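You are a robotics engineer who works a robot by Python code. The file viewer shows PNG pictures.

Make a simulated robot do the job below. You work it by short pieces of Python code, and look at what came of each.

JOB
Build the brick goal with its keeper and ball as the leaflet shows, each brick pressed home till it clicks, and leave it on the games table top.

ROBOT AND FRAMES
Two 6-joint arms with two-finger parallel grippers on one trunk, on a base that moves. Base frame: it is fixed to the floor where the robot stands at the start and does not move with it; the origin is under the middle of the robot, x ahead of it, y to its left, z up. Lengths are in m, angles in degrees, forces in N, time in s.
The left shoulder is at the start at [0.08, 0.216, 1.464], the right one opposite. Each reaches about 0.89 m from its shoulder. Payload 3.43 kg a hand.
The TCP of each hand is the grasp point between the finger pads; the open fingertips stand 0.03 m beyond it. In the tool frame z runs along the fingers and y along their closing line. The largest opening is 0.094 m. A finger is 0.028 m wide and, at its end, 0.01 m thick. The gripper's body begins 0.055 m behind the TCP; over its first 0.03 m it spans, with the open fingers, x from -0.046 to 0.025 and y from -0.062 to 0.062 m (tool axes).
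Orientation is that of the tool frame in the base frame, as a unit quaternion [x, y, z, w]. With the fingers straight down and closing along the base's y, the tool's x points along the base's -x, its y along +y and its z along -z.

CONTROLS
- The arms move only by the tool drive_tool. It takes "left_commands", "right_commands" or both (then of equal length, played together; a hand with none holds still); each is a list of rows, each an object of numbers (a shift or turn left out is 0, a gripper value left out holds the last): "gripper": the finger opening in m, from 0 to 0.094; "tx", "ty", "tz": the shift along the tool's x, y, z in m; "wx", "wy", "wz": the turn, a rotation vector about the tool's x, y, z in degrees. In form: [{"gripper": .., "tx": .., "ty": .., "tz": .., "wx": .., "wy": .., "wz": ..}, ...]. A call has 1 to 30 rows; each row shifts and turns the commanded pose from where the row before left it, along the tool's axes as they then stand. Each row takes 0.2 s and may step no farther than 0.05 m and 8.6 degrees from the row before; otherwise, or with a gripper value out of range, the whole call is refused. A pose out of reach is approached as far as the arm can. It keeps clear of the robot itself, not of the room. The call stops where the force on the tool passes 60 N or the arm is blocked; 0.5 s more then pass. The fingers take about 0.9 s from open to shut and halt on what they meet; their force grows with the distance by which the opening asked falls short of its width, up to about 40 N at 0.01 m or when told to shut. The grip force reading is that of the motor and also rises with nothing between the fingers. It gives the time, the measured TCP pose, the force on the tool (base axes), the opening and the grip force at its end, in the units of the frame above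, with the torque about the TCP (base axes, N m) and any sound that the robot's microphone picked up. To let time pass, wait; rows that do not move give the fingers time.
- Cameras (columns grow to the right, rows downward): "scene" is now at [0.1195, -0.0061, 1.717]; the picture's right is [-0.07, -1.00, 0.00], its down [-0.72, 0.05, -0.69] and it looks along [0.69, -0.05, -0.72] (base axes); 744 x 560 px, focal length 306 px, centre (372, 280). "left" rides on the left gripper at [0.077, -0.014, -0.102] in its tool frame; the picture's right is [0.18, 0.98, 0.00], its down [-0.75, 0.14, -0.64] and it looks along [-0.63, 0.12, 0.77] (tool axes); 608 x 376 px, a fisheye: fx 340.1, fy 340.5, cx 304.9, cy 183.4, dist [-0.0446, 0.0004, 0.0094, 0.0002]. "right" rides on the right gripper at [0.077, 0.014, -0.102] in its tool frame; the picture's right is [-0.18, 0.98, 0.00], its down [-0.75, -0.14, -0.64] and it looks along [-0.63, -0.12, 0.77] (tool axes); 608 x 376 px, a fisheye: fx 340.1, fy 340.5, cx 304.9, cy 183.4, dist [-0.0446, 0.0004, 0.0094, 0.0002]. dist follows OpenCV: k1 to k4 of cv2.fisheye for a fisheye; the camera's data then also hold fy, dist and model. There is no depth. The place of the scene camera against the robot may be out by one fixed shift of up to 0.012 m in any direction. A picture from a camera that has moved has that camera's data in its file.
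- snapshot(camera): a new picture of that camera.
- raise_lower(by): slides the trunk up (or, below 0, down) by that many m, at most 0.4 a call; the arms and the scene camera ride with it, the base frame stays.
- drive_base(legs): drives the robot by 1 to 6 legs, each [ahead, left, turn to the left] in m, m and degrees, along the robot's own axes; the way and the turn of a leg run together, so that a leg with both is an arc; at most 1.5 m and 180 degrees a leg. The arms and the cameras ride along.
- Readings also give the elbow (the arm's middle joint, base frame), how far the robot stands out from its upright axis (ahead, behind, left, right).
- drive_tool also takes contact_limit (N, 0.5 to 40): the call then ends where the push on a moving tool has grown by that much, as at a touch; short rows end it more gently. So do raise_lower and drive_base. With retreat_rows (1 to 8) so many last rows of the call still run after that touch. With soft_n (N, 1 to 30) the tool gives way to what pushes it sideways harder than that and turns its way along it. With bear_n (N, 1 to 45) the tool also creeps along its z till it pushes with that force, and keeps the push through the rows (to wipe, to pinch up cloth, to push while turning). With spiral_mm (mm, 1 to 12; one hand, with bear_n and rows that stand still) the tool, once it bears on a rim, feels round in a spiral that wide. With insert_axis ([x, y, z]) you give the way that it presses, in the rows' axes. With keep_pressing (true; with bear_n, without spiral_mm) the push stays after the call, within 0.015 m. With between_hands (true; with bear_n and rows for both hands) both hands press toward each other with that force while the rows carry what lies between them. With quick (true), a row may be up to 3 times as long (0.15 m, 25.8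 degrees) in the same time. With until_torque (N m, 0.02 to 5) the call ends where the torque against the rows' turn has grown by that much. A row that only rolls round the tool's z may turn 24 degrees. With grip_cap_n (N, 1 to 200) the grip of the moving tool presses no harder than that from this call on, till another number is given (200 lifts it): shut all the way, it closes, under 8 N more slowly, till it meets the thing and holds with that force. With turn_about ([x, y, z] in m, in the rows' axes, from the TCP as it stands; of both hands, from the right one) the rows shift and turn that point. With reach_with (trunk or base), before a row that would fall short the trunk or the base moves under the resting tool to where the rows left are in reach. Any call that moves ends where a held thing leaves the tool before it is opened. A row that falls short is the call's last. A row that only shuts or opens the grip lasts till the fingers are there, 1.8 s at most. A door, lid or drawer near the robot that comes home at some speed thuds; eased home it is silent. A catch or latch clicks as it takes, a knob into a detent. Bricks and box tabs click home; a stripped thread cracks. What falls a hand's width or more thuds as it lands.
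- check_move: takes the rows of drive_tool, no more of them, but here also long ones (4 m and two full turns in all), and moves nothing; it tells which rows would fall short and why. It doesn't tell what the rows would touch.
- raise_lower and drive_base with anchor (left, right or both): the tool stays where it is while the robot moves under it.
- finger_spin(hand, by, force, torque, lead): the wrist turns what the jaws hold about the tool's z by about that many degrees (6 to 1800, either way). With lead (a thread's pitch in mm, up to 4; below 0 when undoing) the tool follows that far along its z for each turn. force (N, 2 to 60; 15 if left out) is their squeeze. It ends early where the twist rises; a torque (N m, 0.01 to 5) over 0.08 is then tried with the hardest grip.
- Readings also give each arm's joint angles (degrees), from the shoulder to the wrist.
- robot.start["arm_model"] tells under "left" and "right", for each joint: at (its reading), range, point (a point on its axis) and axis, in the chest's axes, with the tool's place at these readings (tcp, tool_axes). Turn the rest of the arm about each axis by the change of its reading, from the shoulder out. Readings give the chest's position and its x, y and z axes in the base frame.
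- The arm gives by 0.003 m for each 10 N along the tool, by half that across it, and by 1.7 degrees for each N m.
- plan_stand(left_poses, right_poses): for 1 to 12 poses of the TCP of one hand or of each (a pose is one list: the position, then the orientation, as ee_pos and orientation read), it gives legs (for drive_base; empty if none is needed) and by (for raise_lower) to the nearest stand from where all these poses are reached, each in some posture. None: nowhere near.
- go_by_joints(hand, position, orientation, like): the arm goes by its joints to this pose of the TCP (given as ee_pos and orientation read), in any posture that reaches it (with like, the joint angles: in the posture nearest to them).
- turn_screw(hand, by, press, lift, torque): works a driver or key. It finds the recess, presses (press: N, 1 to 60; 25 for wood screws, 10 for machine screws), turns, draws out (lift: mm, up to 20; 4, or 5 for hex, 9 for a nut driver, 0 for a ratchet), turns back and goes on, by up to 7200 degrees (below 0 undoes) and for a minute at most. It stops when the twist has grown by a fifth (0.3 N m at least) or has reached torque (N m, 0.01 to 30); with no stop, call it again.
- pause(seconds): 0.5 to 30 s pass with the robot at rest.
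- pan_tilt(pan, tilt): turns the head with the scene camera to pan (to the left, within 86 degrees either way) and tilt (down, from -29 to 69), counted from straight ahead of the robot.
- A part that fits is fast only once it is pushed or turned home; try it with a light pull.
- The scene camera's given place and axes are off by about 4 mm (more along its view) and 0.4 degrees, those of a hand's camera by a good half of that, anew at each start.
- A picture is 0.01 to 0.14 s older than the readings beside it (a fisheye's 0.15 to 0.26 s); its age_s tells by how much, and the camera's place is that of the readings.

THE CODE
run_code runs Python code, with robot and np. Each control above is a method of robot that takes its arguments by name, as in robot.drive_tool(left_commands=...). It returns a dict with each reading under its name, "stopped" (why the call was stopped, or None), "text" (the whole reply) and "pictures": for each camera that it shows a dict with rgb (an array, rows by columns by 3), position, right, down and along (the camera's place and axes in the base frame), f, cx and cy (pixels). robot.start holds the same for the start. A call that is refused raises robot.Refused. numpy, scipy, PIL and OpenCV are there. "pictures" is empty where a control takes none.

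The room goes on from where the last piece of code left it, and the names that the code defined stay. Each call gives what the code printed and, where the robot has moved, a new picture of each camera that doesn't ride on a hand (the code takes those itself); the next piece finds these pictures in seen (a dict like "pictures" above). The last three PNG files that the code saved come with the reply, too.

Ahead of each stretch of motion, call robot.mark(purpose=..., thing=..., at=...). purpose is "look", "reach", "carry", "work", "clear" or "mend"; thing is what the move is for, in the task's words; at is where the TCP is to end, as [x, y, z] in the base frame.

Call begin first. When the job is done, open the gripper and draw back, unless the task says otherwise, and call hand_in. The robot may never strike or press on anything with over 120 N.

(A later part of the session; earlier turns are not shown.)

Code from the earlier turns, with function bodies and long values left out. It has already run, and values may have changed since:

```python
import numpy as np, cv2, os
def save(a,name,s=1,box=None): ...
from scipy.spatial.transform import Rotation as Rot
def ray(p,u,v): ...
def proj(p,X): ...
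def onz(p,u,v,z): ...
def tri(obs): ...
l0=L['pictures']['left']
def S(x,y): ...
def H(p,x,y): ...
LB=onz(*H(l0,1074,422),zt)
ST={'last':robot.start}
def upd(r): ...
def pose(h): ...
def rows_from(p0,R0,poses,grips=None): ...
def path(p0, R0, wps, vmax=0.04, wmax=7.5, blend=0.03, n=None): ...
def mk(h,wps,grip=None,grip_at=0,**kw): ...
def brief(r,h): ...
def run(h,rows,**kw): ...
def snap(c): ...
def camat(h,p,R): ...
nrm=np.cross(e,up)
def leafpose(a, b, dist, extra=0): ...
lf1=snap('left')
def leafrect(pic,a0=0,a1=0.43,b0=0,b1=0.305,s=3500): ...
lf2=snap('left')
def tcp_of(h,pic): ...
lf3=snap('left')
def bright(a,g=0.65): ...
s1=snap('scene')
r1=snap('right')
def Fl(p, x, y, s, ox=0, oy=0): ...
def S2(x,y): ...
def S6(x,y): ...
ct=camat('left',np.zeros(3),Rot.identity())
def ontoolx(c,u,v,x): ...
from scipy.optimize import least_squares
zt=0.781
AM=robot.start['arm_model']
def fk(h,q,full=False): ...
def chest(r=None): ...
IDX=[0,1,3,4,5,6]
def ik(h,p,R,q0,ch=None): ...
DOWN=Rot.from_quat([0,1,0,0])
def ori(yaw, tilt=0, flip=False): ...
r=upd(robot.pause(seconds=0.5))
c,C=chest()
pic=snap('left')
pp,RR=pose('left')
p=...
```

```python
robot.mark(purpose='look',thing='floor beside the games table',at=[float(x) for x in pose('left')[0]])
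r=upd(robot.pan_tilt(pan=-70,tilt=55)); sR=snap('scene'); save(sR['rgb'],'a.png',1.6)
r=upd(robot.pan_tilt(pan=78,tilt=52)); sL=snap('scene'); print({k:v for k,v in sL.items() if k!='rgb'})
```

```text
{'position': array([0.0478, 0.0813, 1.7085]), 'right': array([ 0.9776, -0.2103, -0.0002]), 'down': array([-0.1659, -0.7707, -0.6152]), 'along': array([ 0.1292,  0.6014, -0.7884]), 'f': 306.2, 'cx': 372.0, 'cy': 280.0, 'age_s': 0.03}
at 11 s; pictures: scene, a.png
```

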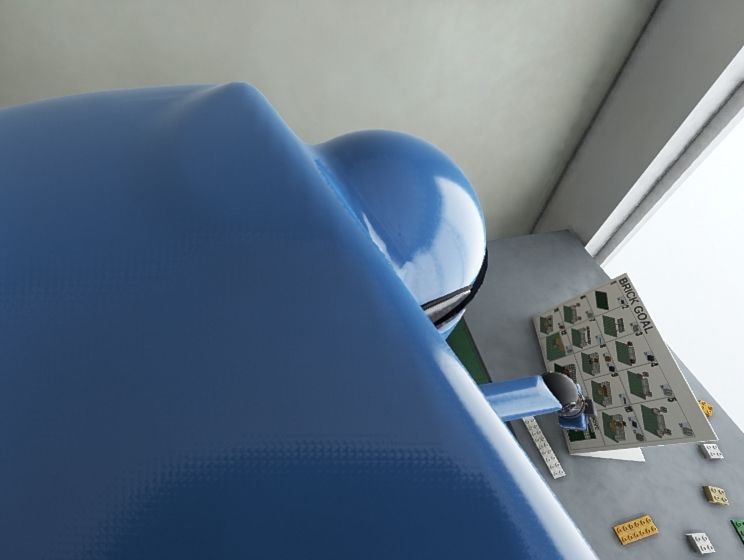

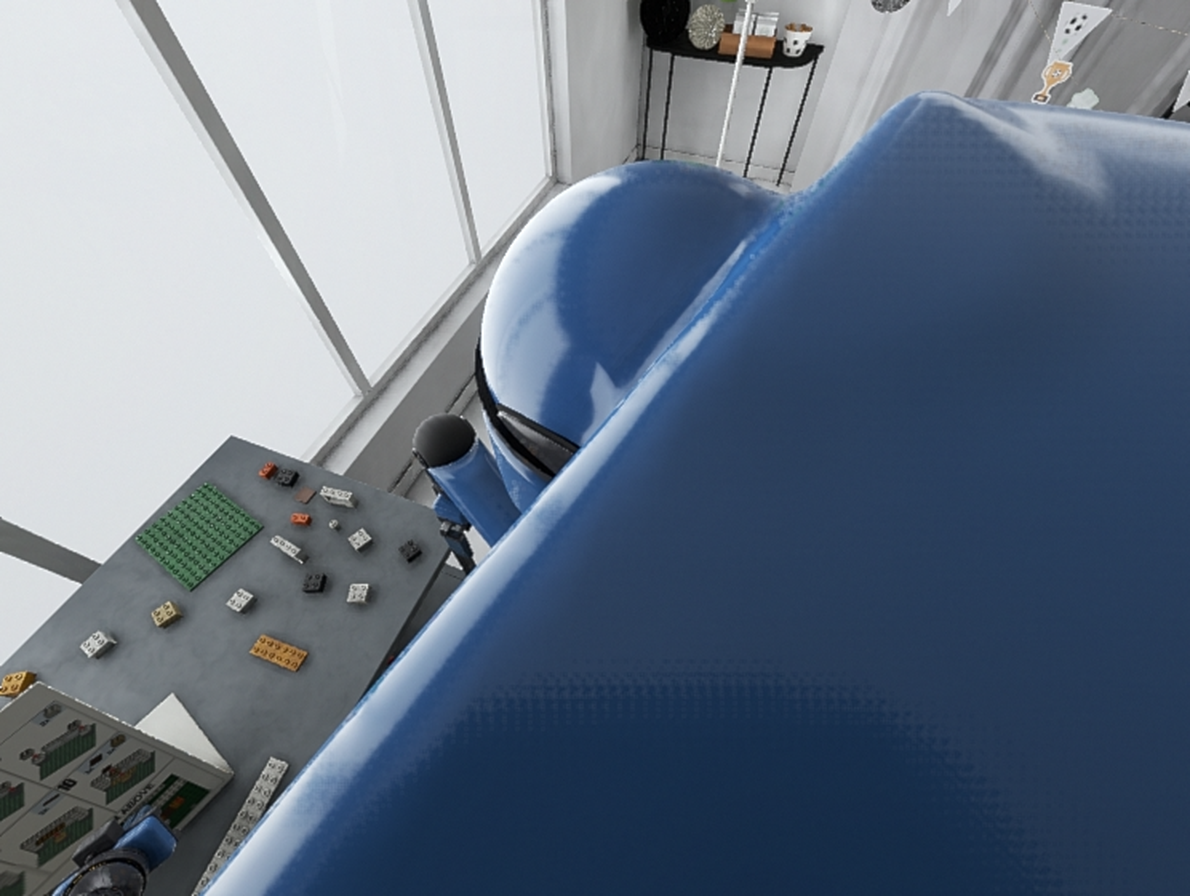

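```python
for q in [(487,245),(470,300),(440,335),(500,425)]:
    X=onz(sL,*q,zt); print(q,X,np.degrees(np.arctan2(X[1],X[0])))
def jpath(h,qs,vmax=0.042,wmax=7.8,n=None):
    # qs: list of joint vectors (first = now) -> eased list of poses
    from scipy.interpolate import PchipInterpolator
    c,C=chest(); qs=np.array(qs,float)
    d=np.r_[0,np.cumsum(np.linalg.norm(np.diff(qs,axis=0),axis=1))]; f=PchipInterpolator(d/d[-1],qs)
    ss=np.linspace(0,1,200); P=[fk(h,f(s)) for s in ss]
    cost=np.r_[0,np.cumsum([max(np.linalg.norm(P[i+1][0]-P[i][0])/vmax,np.degrees((P[i][1].inv()*P[i+1][1]).magnitude())/wmax) for i in range(199)])]
    N=n or int(np.ceil(cost[-1]+1)); v=np.ones(N); v[0]=v[-1]=0.5
    out=[]
    for x in np.cumsum(v)/v.sum()*cost[-1]:
        p,R=fk(h,f(np.interp(x,cost,ss))); out.append((C.apply(p)+c,C*R))
    return out
qL=np.array(ST['last']['left_joint angles'])
qT=[90,22,0,98,-10,-72,-152]
psL=jpath('left',[qL,[20,8,0,95,6,-66,-55],qT]); print(len(psL))
for p,R in psL[::2]+psL[-1:]: print(p,R.as_matrix()[:,2],round(float((p+R.apply([0,0,.03])-LB)@nrm),3))
rowsL=rows_from(*pose('left'),psL,[0.06]+[None]*(len(psL)-1))
rowsR=mk('right',[([0.20,-0.225,0.86],ori(-90))],n=len(psL))
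print(robot.check_move(left_commands=rowsL,right_commands=rowsR)['text'])
# table side line from the right hand camera
for q,z in [((750,872),0.0),((757,780),0.40),((822,572),zt)]: print(q,onz(*Fl(r1,*q,2.4),z))
```

```text
(487, 245) [0.7133 0.8698 0.781 ] 50.643442875942455
(470, 300) [0.5305 0.6228 0.781 ] 49.57439804364266
(440, 335) [0.3744 0.5108 0.781 ] 53.76214965554941
(500, 425) [0.4423 0.2089 0.781 ] 25.278217172269272
25
[0.5997 0.1895 0.901 ] [ 0.6057 -0.146  -0.7822] 0.053
[0.6035 0.2619 0.9408] [ 0.613  -0.0505 -0.7884] 0.088
[0.5941 0.3373 0.9732] [ 0.6074  0.0552 -0.7925] 0.131
[0.5732 0.4161 0.9872] [ 0.5834  0.1692 -0.7944] 0.175
[0.5421 0.492  0.9986] [ 0.5424  0.279  -0.7924] 0.226
[0.5014 0.5629 1.0116] [ 0.4861  0.3811 -0.7864] 0.286
[0.4518 0.6275 1.026 ] [ 0.4159  0.4733 -0.7765] 0.352
[0.3941 0.6848 1.0418] [ 0.3333  0.5537 -0.7631] 0.424
[0.3296 0.7338 1.0589] [ 0.2402  0.6207 -0.7463] 0.501
[0.2594 0.7736 1.0773] [ 0.1387  0.6732 -0.7264] 0.581
[0.1847 0.8036 1.0968] [ 0.0311  0.7101 -0.7034] 0.663
[0.107  0.8234 1.1174] [-0.0804  0.7309 -0.6777] 0.746
[0.0476 0.8314 1.1335] [-0.1653  0.7358 -0.6568] 0.807
[0.0476 0.8314 1.1335] [-0.1653  0.7358 -0.6568] 0.807
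every row is in reach
(750, 872) [ 0.4756 -0.4015  0.    ]
(757, 780) [ 0.4853 -0.3987  0.4   ]
(822, 572) [ 0.4607 -0.4107  0.781 ]
at 11 s; pictures: scene
```

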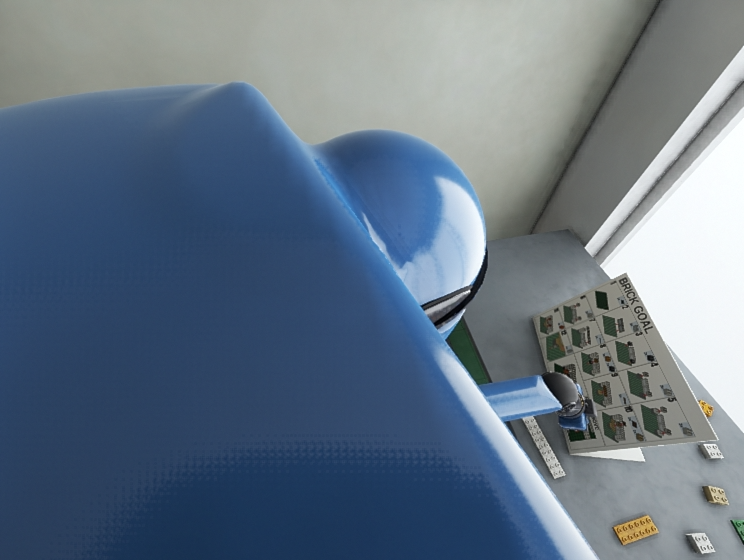

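```python
CMD={}
def cpose(h): return CMD.get(h) or pose(h)
qT,err,_=ik('left',[0.085,0.66,1.05],ori(88,20),[90,5,0,110,0,-90,0]); print(qT,err)
psL=jpath('left',[qL,[20,6,0,97,6,-64,-22],qT]); print(len(psL))
print([round(float((p+R.apply([0,0,.03])-LB)@nrm),3) for p,R in psL])
rowsL=rows_from(*pose('left'),psL,[0.07]+[None]*(len(psL)-1))
rowsR=mk('right',[([0.20,-0.225,0.86],ori(-90))],n=len(psL))
t=robot.check_move(left_commands=rowsL,right_commands=rowsR)['text']; print(t)
assert 'every row' in t
robot.mark(purpose='reach',thing='white bricks behind the leaflet',at=[0.085,0.66,1.05])
r=upd(robot.drive_tool(left_commands=rowsL,right_commands=rowsR)); brief(r,'left'); brief(r,'right'); print(r['stands out'])
r2=snap('right'); l2=snap('left')
save(bright(r2['rgb'][::-1,::-1].copy(),0.8),'r.png',2.4); save(bright(l2['rgb'][::-1,::-1].copy(),0.8),'l.png',1.5)
```

```text
[  89.8343    7.286     0.      114.1128    0.6479 -101.395    -1.5939] 8.620114614464625e-12
22
[0.053, 0.067, 0.085, 0.106, 0.129, 0.154, 0.181, 0.21, 0.24, 0.273, 0.307, 0.342, 0.378, 0.415, 0.452, 0.489, 0.526, 0.563, 0.599, 0.633, 0.666, 0.682]
every row is in reach
t 15.8 stopped None left pos [0.0856 0.6587 1.0545] eul [  0.19 -20.04  87.99] F [-0.1, -0.1, -0.8] T [0.01, 0.02, 0.02] gap 0.0696 0.2 q [89.3, 7.6, 0.0, 114.8, 0.2, -102.3, -1.1]
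  + left joints allow a turn about the tool's z of [170.0, -170.0]
  + right joints allow a turn about the tool's z of [80.0, -250.0]
t 15.8 stopped None right pos [ 0.1998 -0.2235  0.8612] eul [ -0.08  -0.08 -90.49] F [-0.3, 0.2, -0.3] T [-0.02, 0.02, 0.01] gap 0.094 0.1 q [3.8, -36.9, 0.0, 117.9, 0.0, -81.0, 86.6]
  + left joints allow a turn about the tool's z of [170.0, -170.0]
  + right joints allow a turn about the tool's z of [80.0, -250.0]
[0.305, 0.332, 0.683, 0.304]
at 16 s; pictures: scene, r.png, l.png
```

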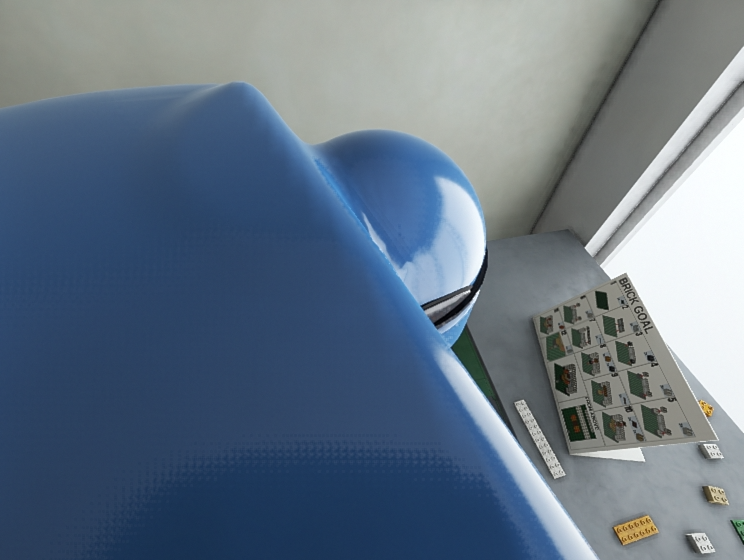

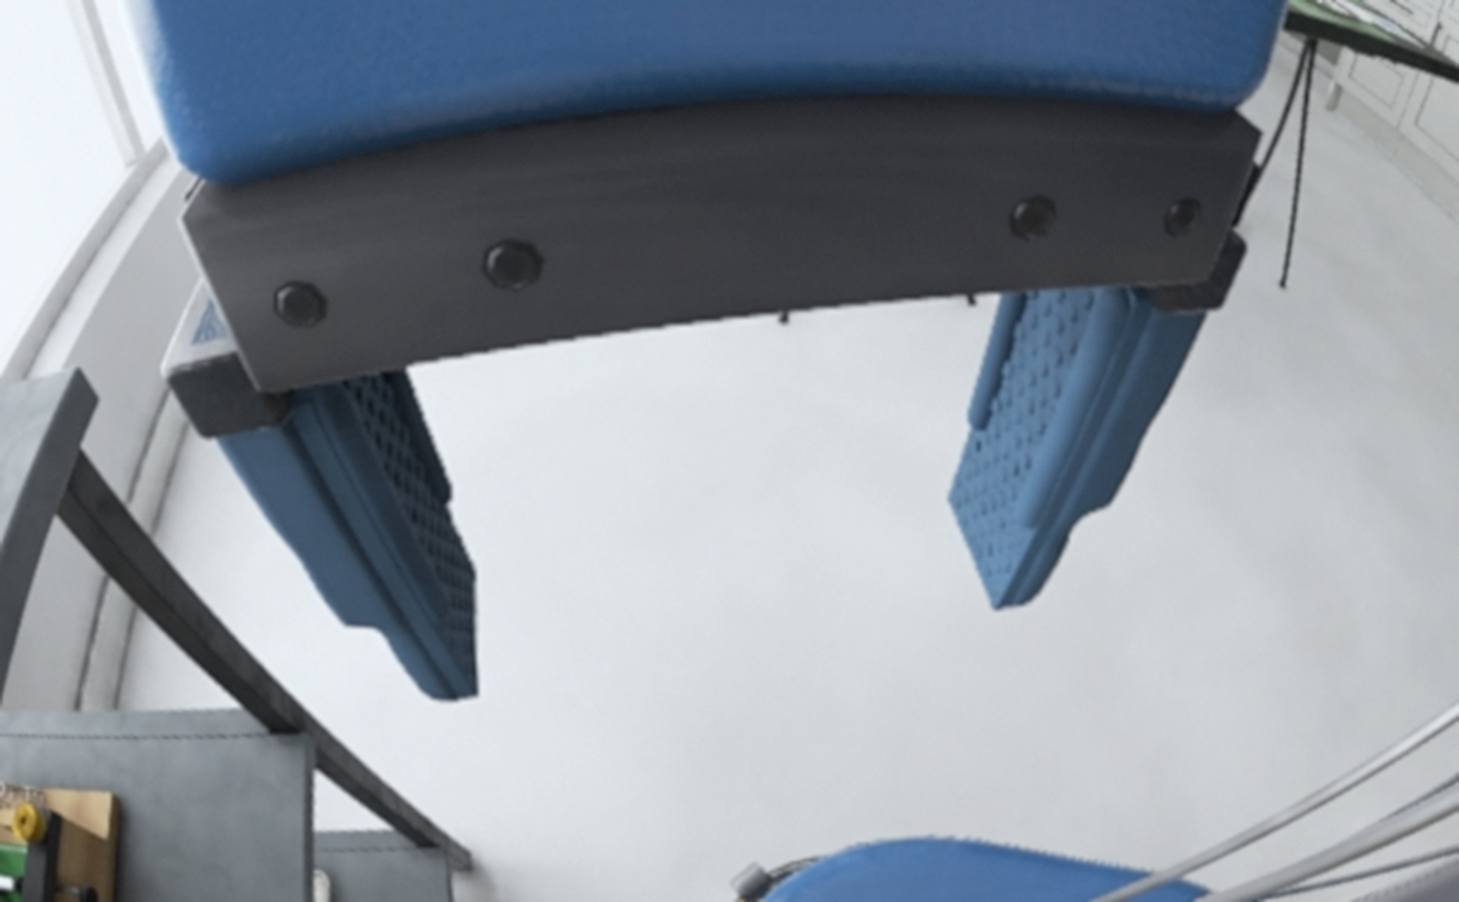

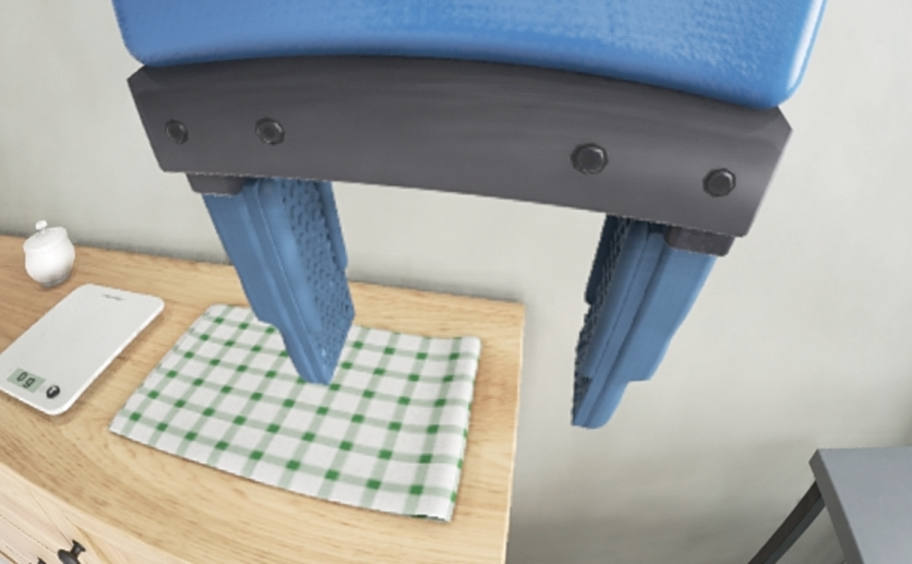

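```python
for z in (0.1,0.2,0.3): print(z,[onz(*Fl(r2,*q,2.4),z)[:2] for q in [(735,880),(755,865),(770,898),(840,852),(935,838),(1050,853),(1200,885)]])
print('leg foot',onz(*Fl(r2,470,853,2.4),0),onz(*Fl(r2,470,868,2.4),0))
print('table corner',onz(*Fl(r2,78,368,2.4),zt), tri([Fl(r2,78,368,2.4),Fl(r1,822,572,2.4),S6(1345,908)]))
print('leg top', tri([Fl(r2,78,452,2.4),Fl(r1,781,606,2.4)]))
print('shelf corner', tri([Fl(r2,311,733,2.4),Fl(r1,733,785,2.4),S2(1258,162)]))
print('skirting',[onz(*Fl(r2,*q,2.4),0)[:2] for q in [(118,700),(135,600),(185,440)]])
print('skirting r1',[onz(*Fl(r1,*q,2.4),0)[:2] for q in [(810,497),(940,467),(1200,420)]])
save(bright(s1['rgb'],0.7),'a.png',7,(275,500,475,560))
save(bright(r2['rgb'][::-1,::-1].copy(),0.8),'r.png',3.5,(0,130,400,376))
```

```text
0.1 [array([ 0.1778, -0.2979]), array([ 0.154 , -0.3104]), array([ 0.1464, -0.2706]), array([ 0.0633, -0.3047]), array([-0.0412, -0.2929]), array([-0.1641, -0.2345]), array([-0.3365, -0.124 ])]
0.2 [array([ 0.1822, -0.2804]), array([ 0.1612, -0.2914]), array([ 0.1545, -0.2562]), array([ 0.081 , -0.2863]), array([-0.0114, -0.276 ]), array([-0.12  , -0.2243]), array([-0.2724, -0.1266])]
0.3 [array([ 0.1866, -0.2628]), array([ 0.1684, -0.2724]), array([ 0.1625, -0.2419]), array([ 0.0987, -0.268 ]), array([ 0.0185, -0.259 ]), array([-0.076 , -0.2141]), array([-0.2083, -0.1292])]
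leg foot [ 0.4841 -0.3922  0.    ] [ 0.4859 -0.3727  0.    ]
table corner [ 0.4618 -0.4049  0.781 ] (array([ 0.4707, -0.4112,  0.7733]), [array([ 0.5, -2.6]), array([2.4, 3.8]), array([1.8, 1.6])])
leg top (array([ 0.4737, -0.3922,  0.7436]), [array([-4.7,  1.9]), array([3.8, 3.9])])
shelf corner (array([ 0.4772, -0.3723,  0.4478]), [array([-0.5, -1.5]), array([1.6, 3. ]), array([1.5, 1.6])])
skirting [array([ 1.085 , -0.6445]), array([ 1.0888, -0.8316]), array([ 1.0682, -1.1893])]
skirting r1 [array([ 1.0706, -0.6261]), array([ 1.0903, -0.8729]), array([ 1.0992, -1.506 ])]
at 16 s; pictures: a.png, r.png
```

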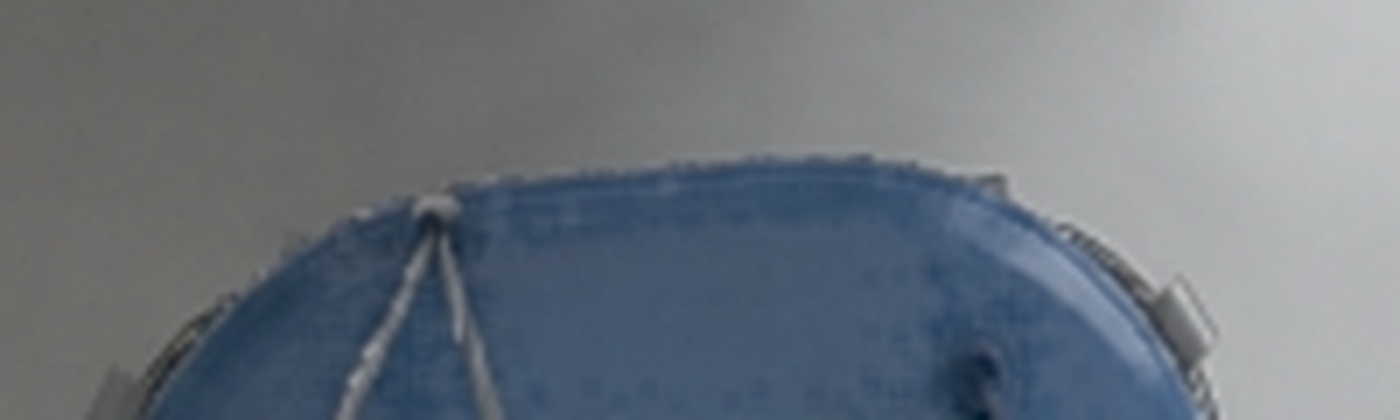

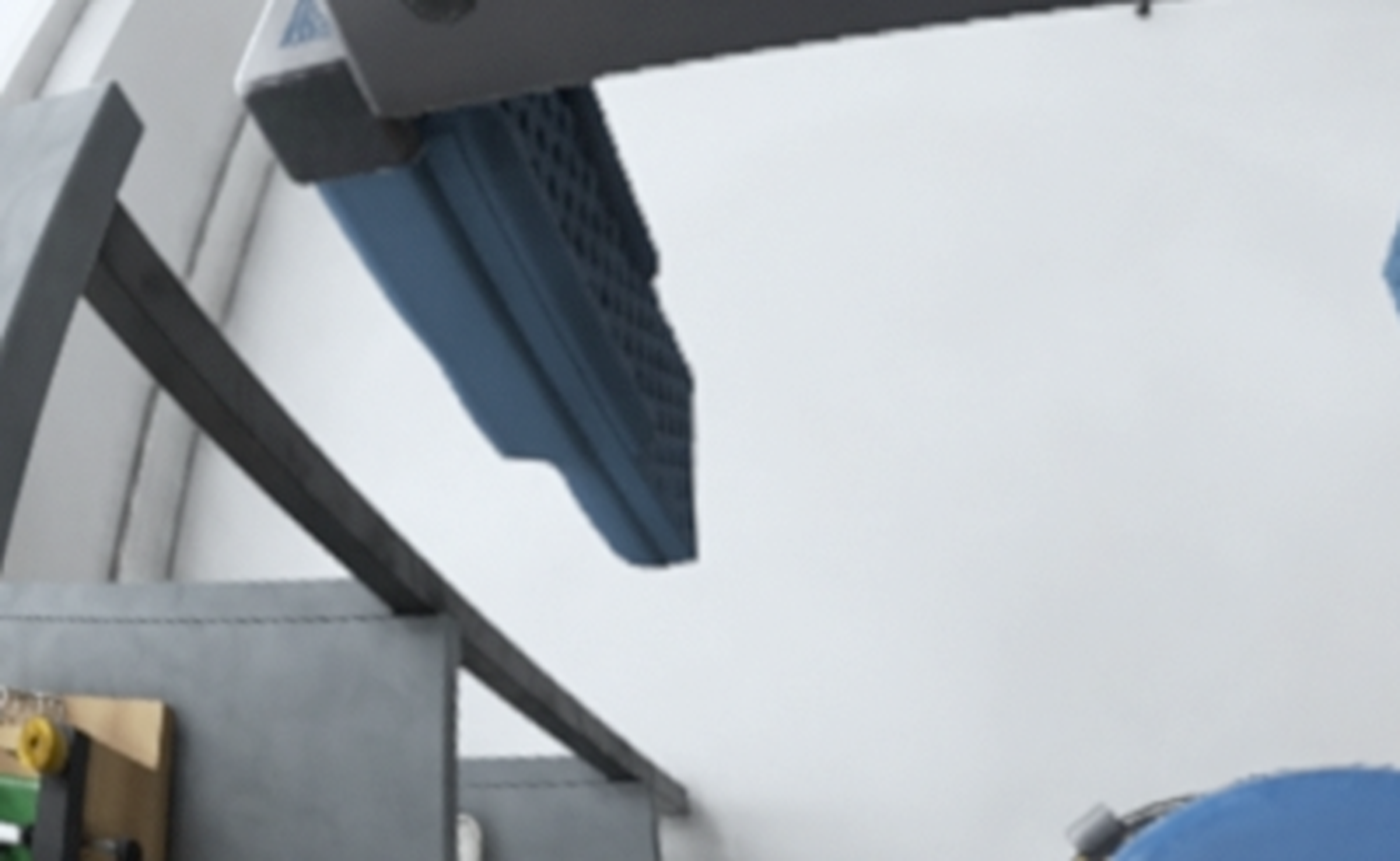

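```python
robot.mark(purpose='reach',thing='white bricks behind the leaflet',at=[0.82,-0.10,1.05])
r=upd(robot.drive_base(legs=[[0.07,-0.57,0],[0.26,-0.21,0],[0.40,0.015,0]])); brief(r,'left'); print(r['robot x, y, heading'],r['chest position'])
l3=snap('left'); save(bright(l3['rgb'][::-1,::-1].copy(),0.9),'l.png',2.4)
r3=snap('right'); save(bright(r3['rgb'][::-1,::-1].copy(),0.9),'r.png',1.5)
```

```text
t 24.7 stopped None left pos [ 0.8205 -0.1111  1.0555] eul [  0.27 -20.04  88.47] F [-0.4, 0.4, 0.3] T [0.02, -0.03, -0.03] gap 0.0696 0.0 q [89.3, 7.6, 0.0, 114.8, 0.2, -102.2, -1.2]
[0.7382, -0.7723, 0.3] [0.7388, -0.7719, 1.4626]
at 25 s; pictures: scene, l.png, r.png
```

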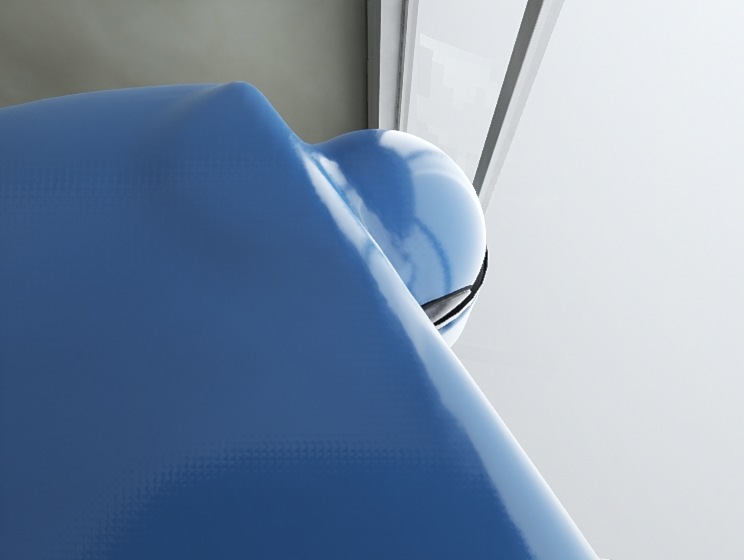

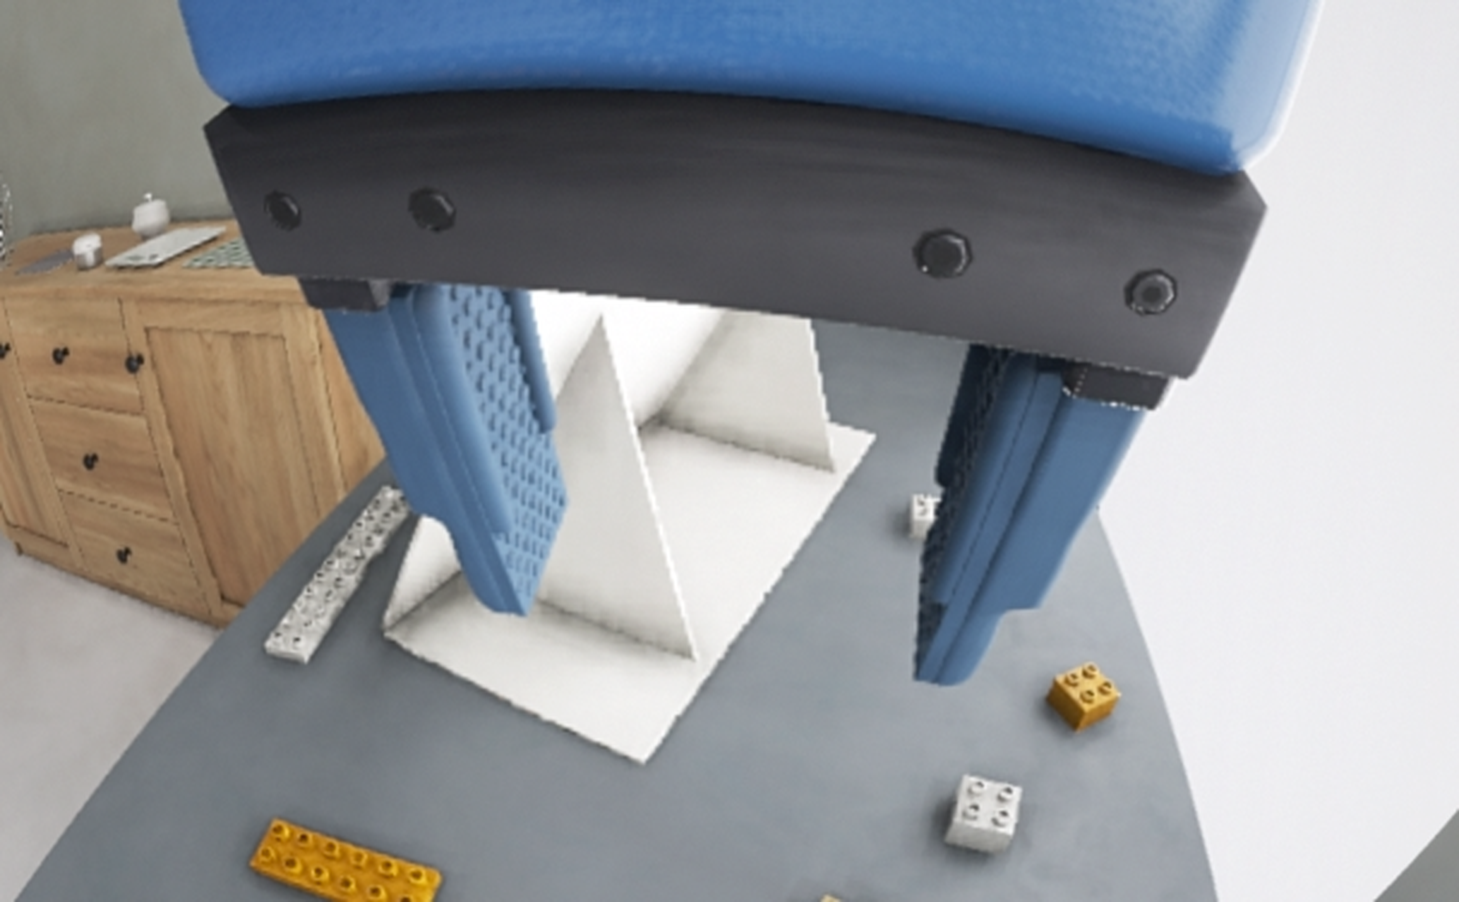

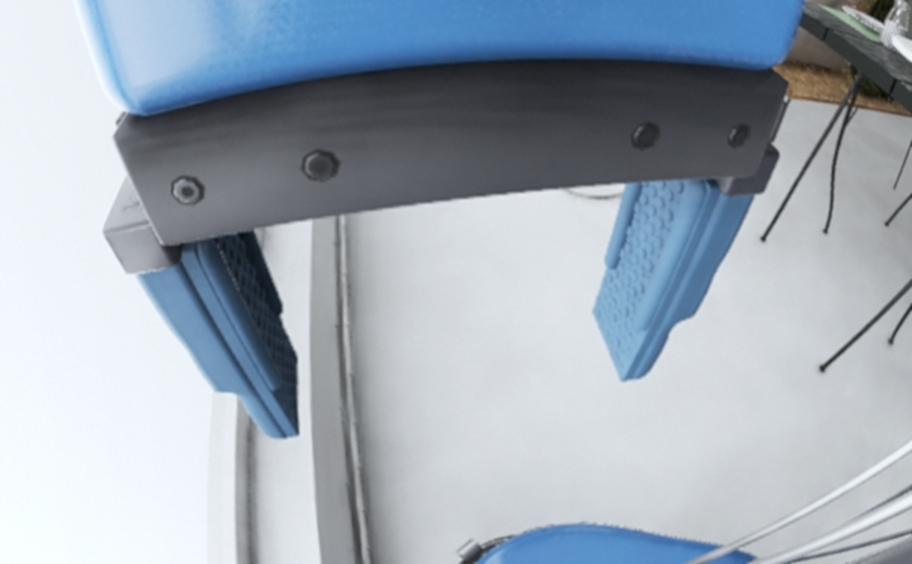

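```python
print('w6 corner',onz(*Fl(l3,913,494,2.4),zt+0.0192),onz(*Fl(l3,910,532,2.4),zt))
print('yel',onz(*Fl(l3,1086,688,2.4),zt+0.021), tri([Fl(l3,1086,688,2.4),Fl(r1,338,199,5,0,30),S6(337,150)]))
print('w1',onz(*Fl(l3,987,804,2.4),zt+0.021), tri([Fl(l3,987,804,2.4),S6(476,219)]))
print('leaf base',onz(*Fl(l3,643,763,2.4),zt),onz(*Fl(l3,875,434,2.4),zt),tri([Fl(l3,643,763,2.4),Fl(r1,292,502,5,0,30),H(l0,541,415),S6(457,457)]))
print('skirt',[onz(*Fl(r3,*q,1.5),0)[:2] for q in [(372,560),(356,400),(345,230)]])
print('sill',[[onz(*Fl(r3,*q,1.5),z)[:2] for q in [(322,560),(313,400)]] for z in (0.2,0.3,0.4)])
print('back edge',[onz(*Fl(l3,*q,2.4),zt)[:2] for q in [(1218,898),(1100,515)]])
save(l3['rgb'][::-1,::-1].copy(),'l.png',8,(350,180,490,370))
save(r1['rgb'][::-1,::-1].copy(),'r.png',12,(0,55,90,135))
```

```text
w6 corner [0.919  0.3219 0.8002] [0.919  0.2975 0.781 ]
yel [1.0199 0.1203 0.802 ] (array([1.0287, 0.128 , 0.7958]), [array([-3. ,  0.3]), array([0.4, 1.4]), array([-0. ,  1.8])])
w1 [0.9481 0.0283 0.802 ] (array([0.9502, 0.0286, 0.8078]), [array([-3.1,  2.9]), array([0.7, 1. ])])
leaf base [0.7704 0.0446 0.781 ] [0.8932 0.4523 0.781 ] (array([0.7728, 0.0459, 0.7818]), [array([-2.1,  0.8]), array([-0.3,  1.8]), array([0.1, 1.4]), array([0.3, 2. ])])
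skirt [array([ 1.0787, -1.088 ]), array([ 1.0716, -1.4387]), array([ 1.0687, -1.9689])]
sill [[array([ 1.1292, -1.0597]), array([ 1.1229, -1.3408])], [array([ 1.1065, -1.0409]), array([ 1.101 , -1.2851])], [array([ 1.0838, -1.022 ]), array([ 1.0791, -1.2295])]]
back edge [array([ 1.0881, -0.0201]), array([1.0938, 0.3585])]
at 25 s; pictures: l.png, r.png
```

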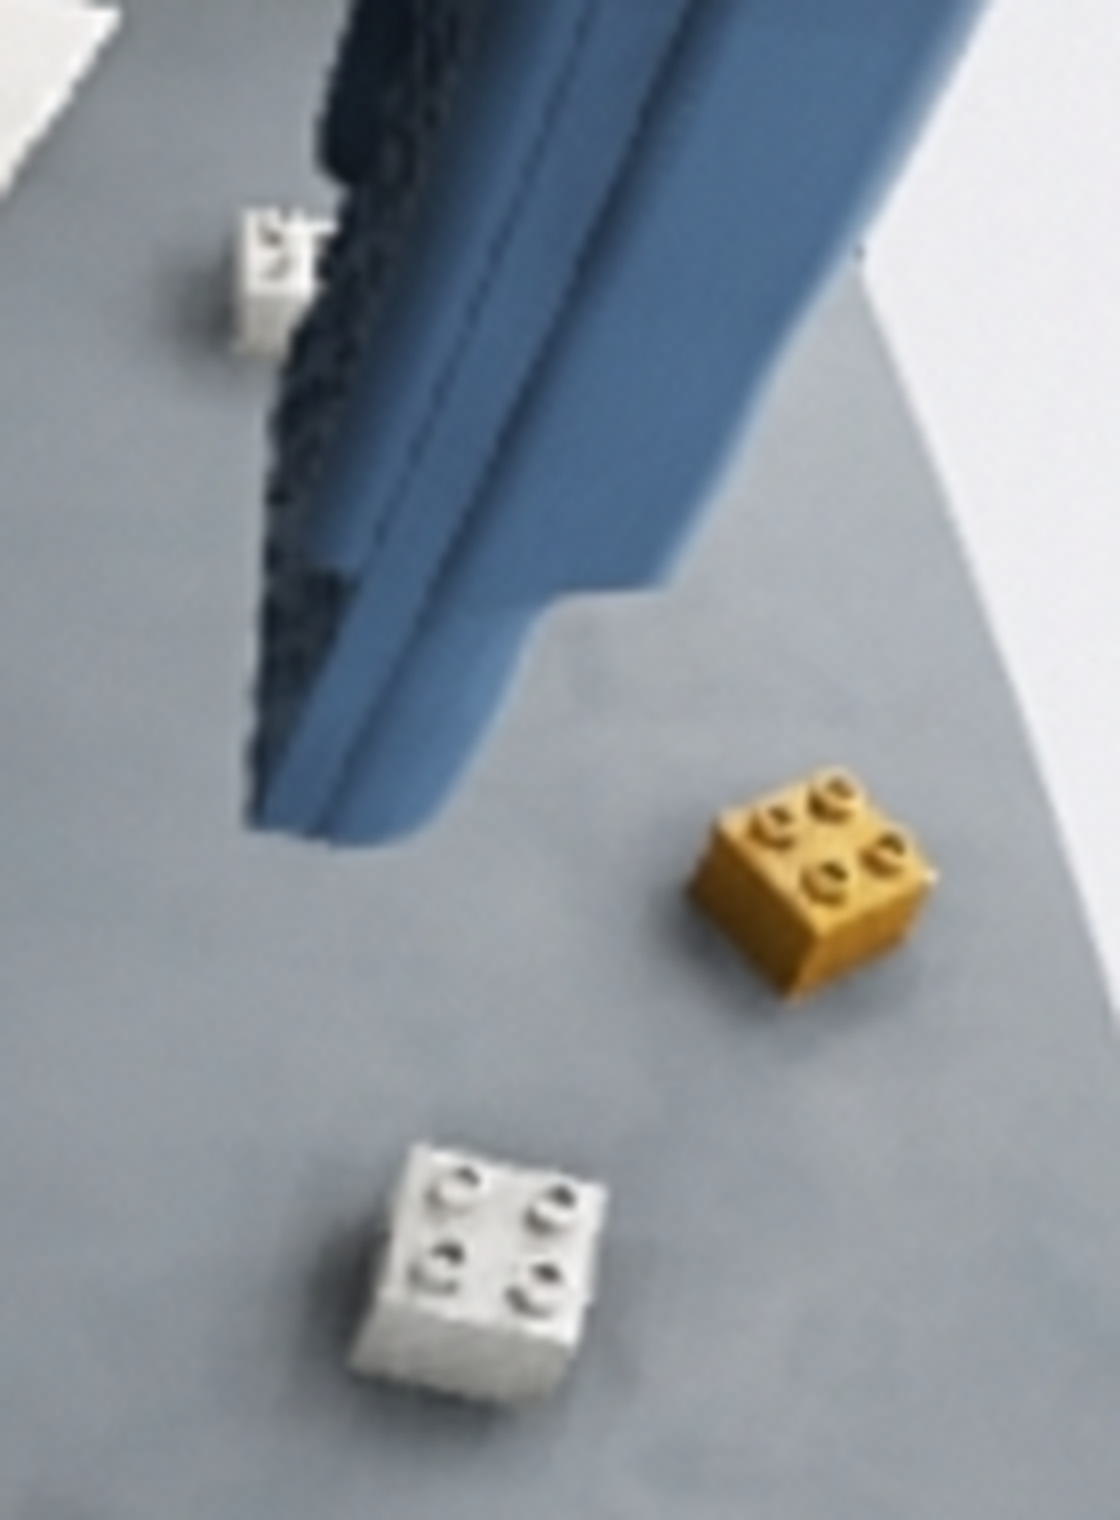

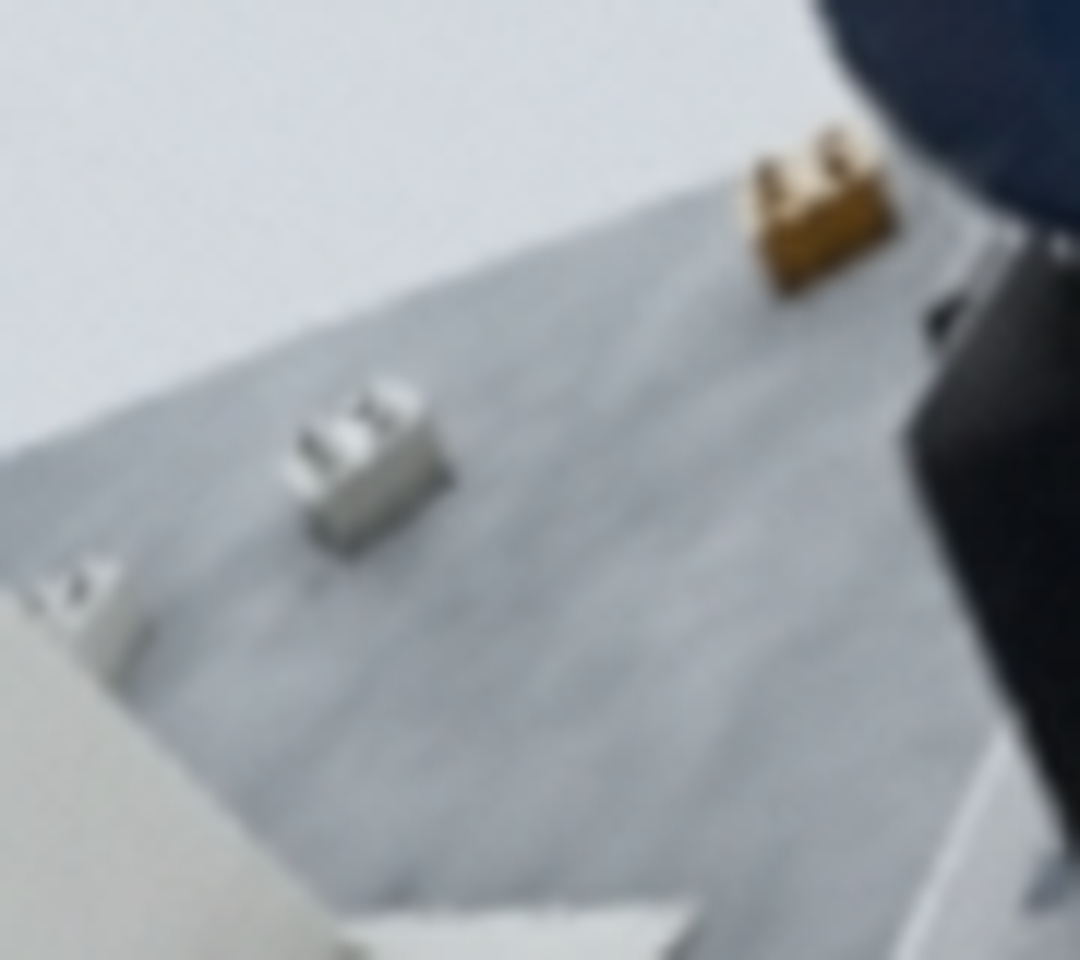

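```python
def tip2tcp(tip,R): return np.array(tip,float)-R.apply([0,0,0.03])
def mv(h,wps,grip=None,grip_at=0,chk=True,path_kw={},**kw):
    rows=mk(h,wps,grip,grip_at,**path_kw)
    if chk:
        t=robot.check_move(**{h+'_commands':rows})['text']
        if 'every row' not in t: print(t); raise SystemExit('not in reach')
    return run(h,rows,**kw)
def mark(pur,thing,p): robot.mark(purpose=pur,thing=thing,at=[round(float(x),4) for x in p])
R5=ori(45,33); g5=tip2tcp([0.963,0.228,zt+0.011],R5)
mark('reach','white 2x2 brick behind the leaflet',g5)
r=upd(robot.drive_base(legs=[[0.017,0.045,-0.3]])); print(r['stopped'],r['robot x, y, heading'],r['chest position'])
c,C=chest()
for zs in (1.12,1.14,1.16):
    print(zs,ik('left',g5,R5,[85,70,0,30,20,-50,30],(np.array([c[0],c[1],zs]),C)))
    R6=ori(88,47); g6=tip2tcp([0.937,0.316,zt+0.0135],R6)
    print(zs,ik('left',g6,R6,[85,70,0,30,0,-30,0],(np.array([c[0],c[1],zs]),C)))
```

```text
None [0.7584, -0.7273, -0.1] [0.7596, -0.7205, 1.4633]
1.12 (array([ 86.8424,  57.632 ,   0.    ,  45.4648,  21.9418, -77.9441, -41.8064]), np.float64(9.780129114792053e-13), array([ 0.8557, -0.1799,  0.9547]))
1.12 (array([ 81.7626,  61.97  ,   0.    ,  30.4836,  -6.2061, -45.5018,   8.5697]), np.float64(6.448140536882486e-13), array([ 0.8861, -0.1713,  0.9798]))
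1.14 (array([ 86.8402,  57.1492,   0.    ,  42.8432,  22.2208, -75.0663, -43.0041]), np.float64(4.140328157163621e-13), array([ 0.8556, -0.1813,  0.972 ]))
1.14 (array([ 81.7611,  63.512 ,   0.    ,  23.683 ,  -6.8525, -40.2775,   9.4509]), np.float64(4.649038202455569e-13), array([ 0.8866, -0.1677,  1.0089]))
1.16 (array([ 86.838 ,  56.9942,   0.    ,  39.5697,  22.6074, -71.8957, -44.365 ]), np.float64(8.821394833583396e-13), array([ 0.8556, -0.1818,  0.9911]))
1.16 (array([ 81.7722,  67.0732,   0.    ,  12.4765,  -8.1777, -32.4369,  11.1007]), np.float64(2.213757700597403), array([ 0.8876, -0.1604,  1.0503]))
at 26 s; pictures: scene
```

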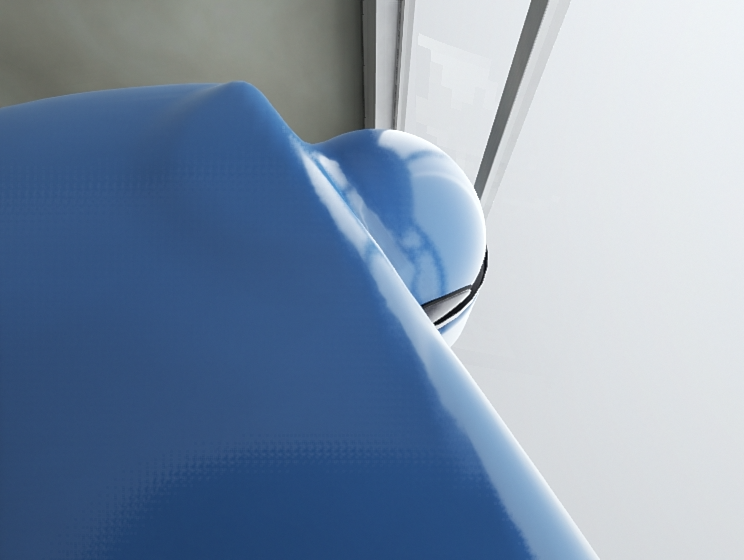

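```python
l4=snap('left')
hov=g5+np.array([-0.02,-0.03,0.085])
mark('reach','white 2x2 brick behind the leaflet',hov)
r=mv('left',[(hov+[0,0,0.323],R5)],grip=0.066)
r=upd(robot.raise_lower(by=-0.323)); brief(r,'left'); print(r['chest position'],r['right_ee_pos'],r['left_elbow'])
l5=snap('left'); save(l4['rgb'][::-1,::-1].copy(),'a.png',2); save(l5['rgb'][::-1,::-1].copy(),'l.png',2.4)
```

```text
t 29.1 stopped None left pos [0.9288 0.1848 1.2254] eul [  0.35 -32.95  44.9 ] F [-0.5, 0.1, -0.7] T [-0.01, 0.03, 0.03] gap 0.0654 0.0 q [88.6, 54.5, 0.0, 63.0, 22.0, -91.8, -37.9]
  + left joints allow a turn about the tool's z of [130.0, -210.0]
t 33.7 stopped None left pos [0.9294 0.1853 0.9022] eul [  0.35 -32.95  44.9 ] F [0.0, 0.4, 0.0] T [-0.02, -0.01, 0.01] gap 0.0654 0.0 q [88.6, 54.2, 0.0, 63.0, 22.0, -91.7, -38.0]
[0.7578, -0.725, 1.1437] [0.959, -0.9507, 0.5384] [0.8458, -0.1928, 0.9628]
at 34 s; pictures: scene, a.png, l.png
```

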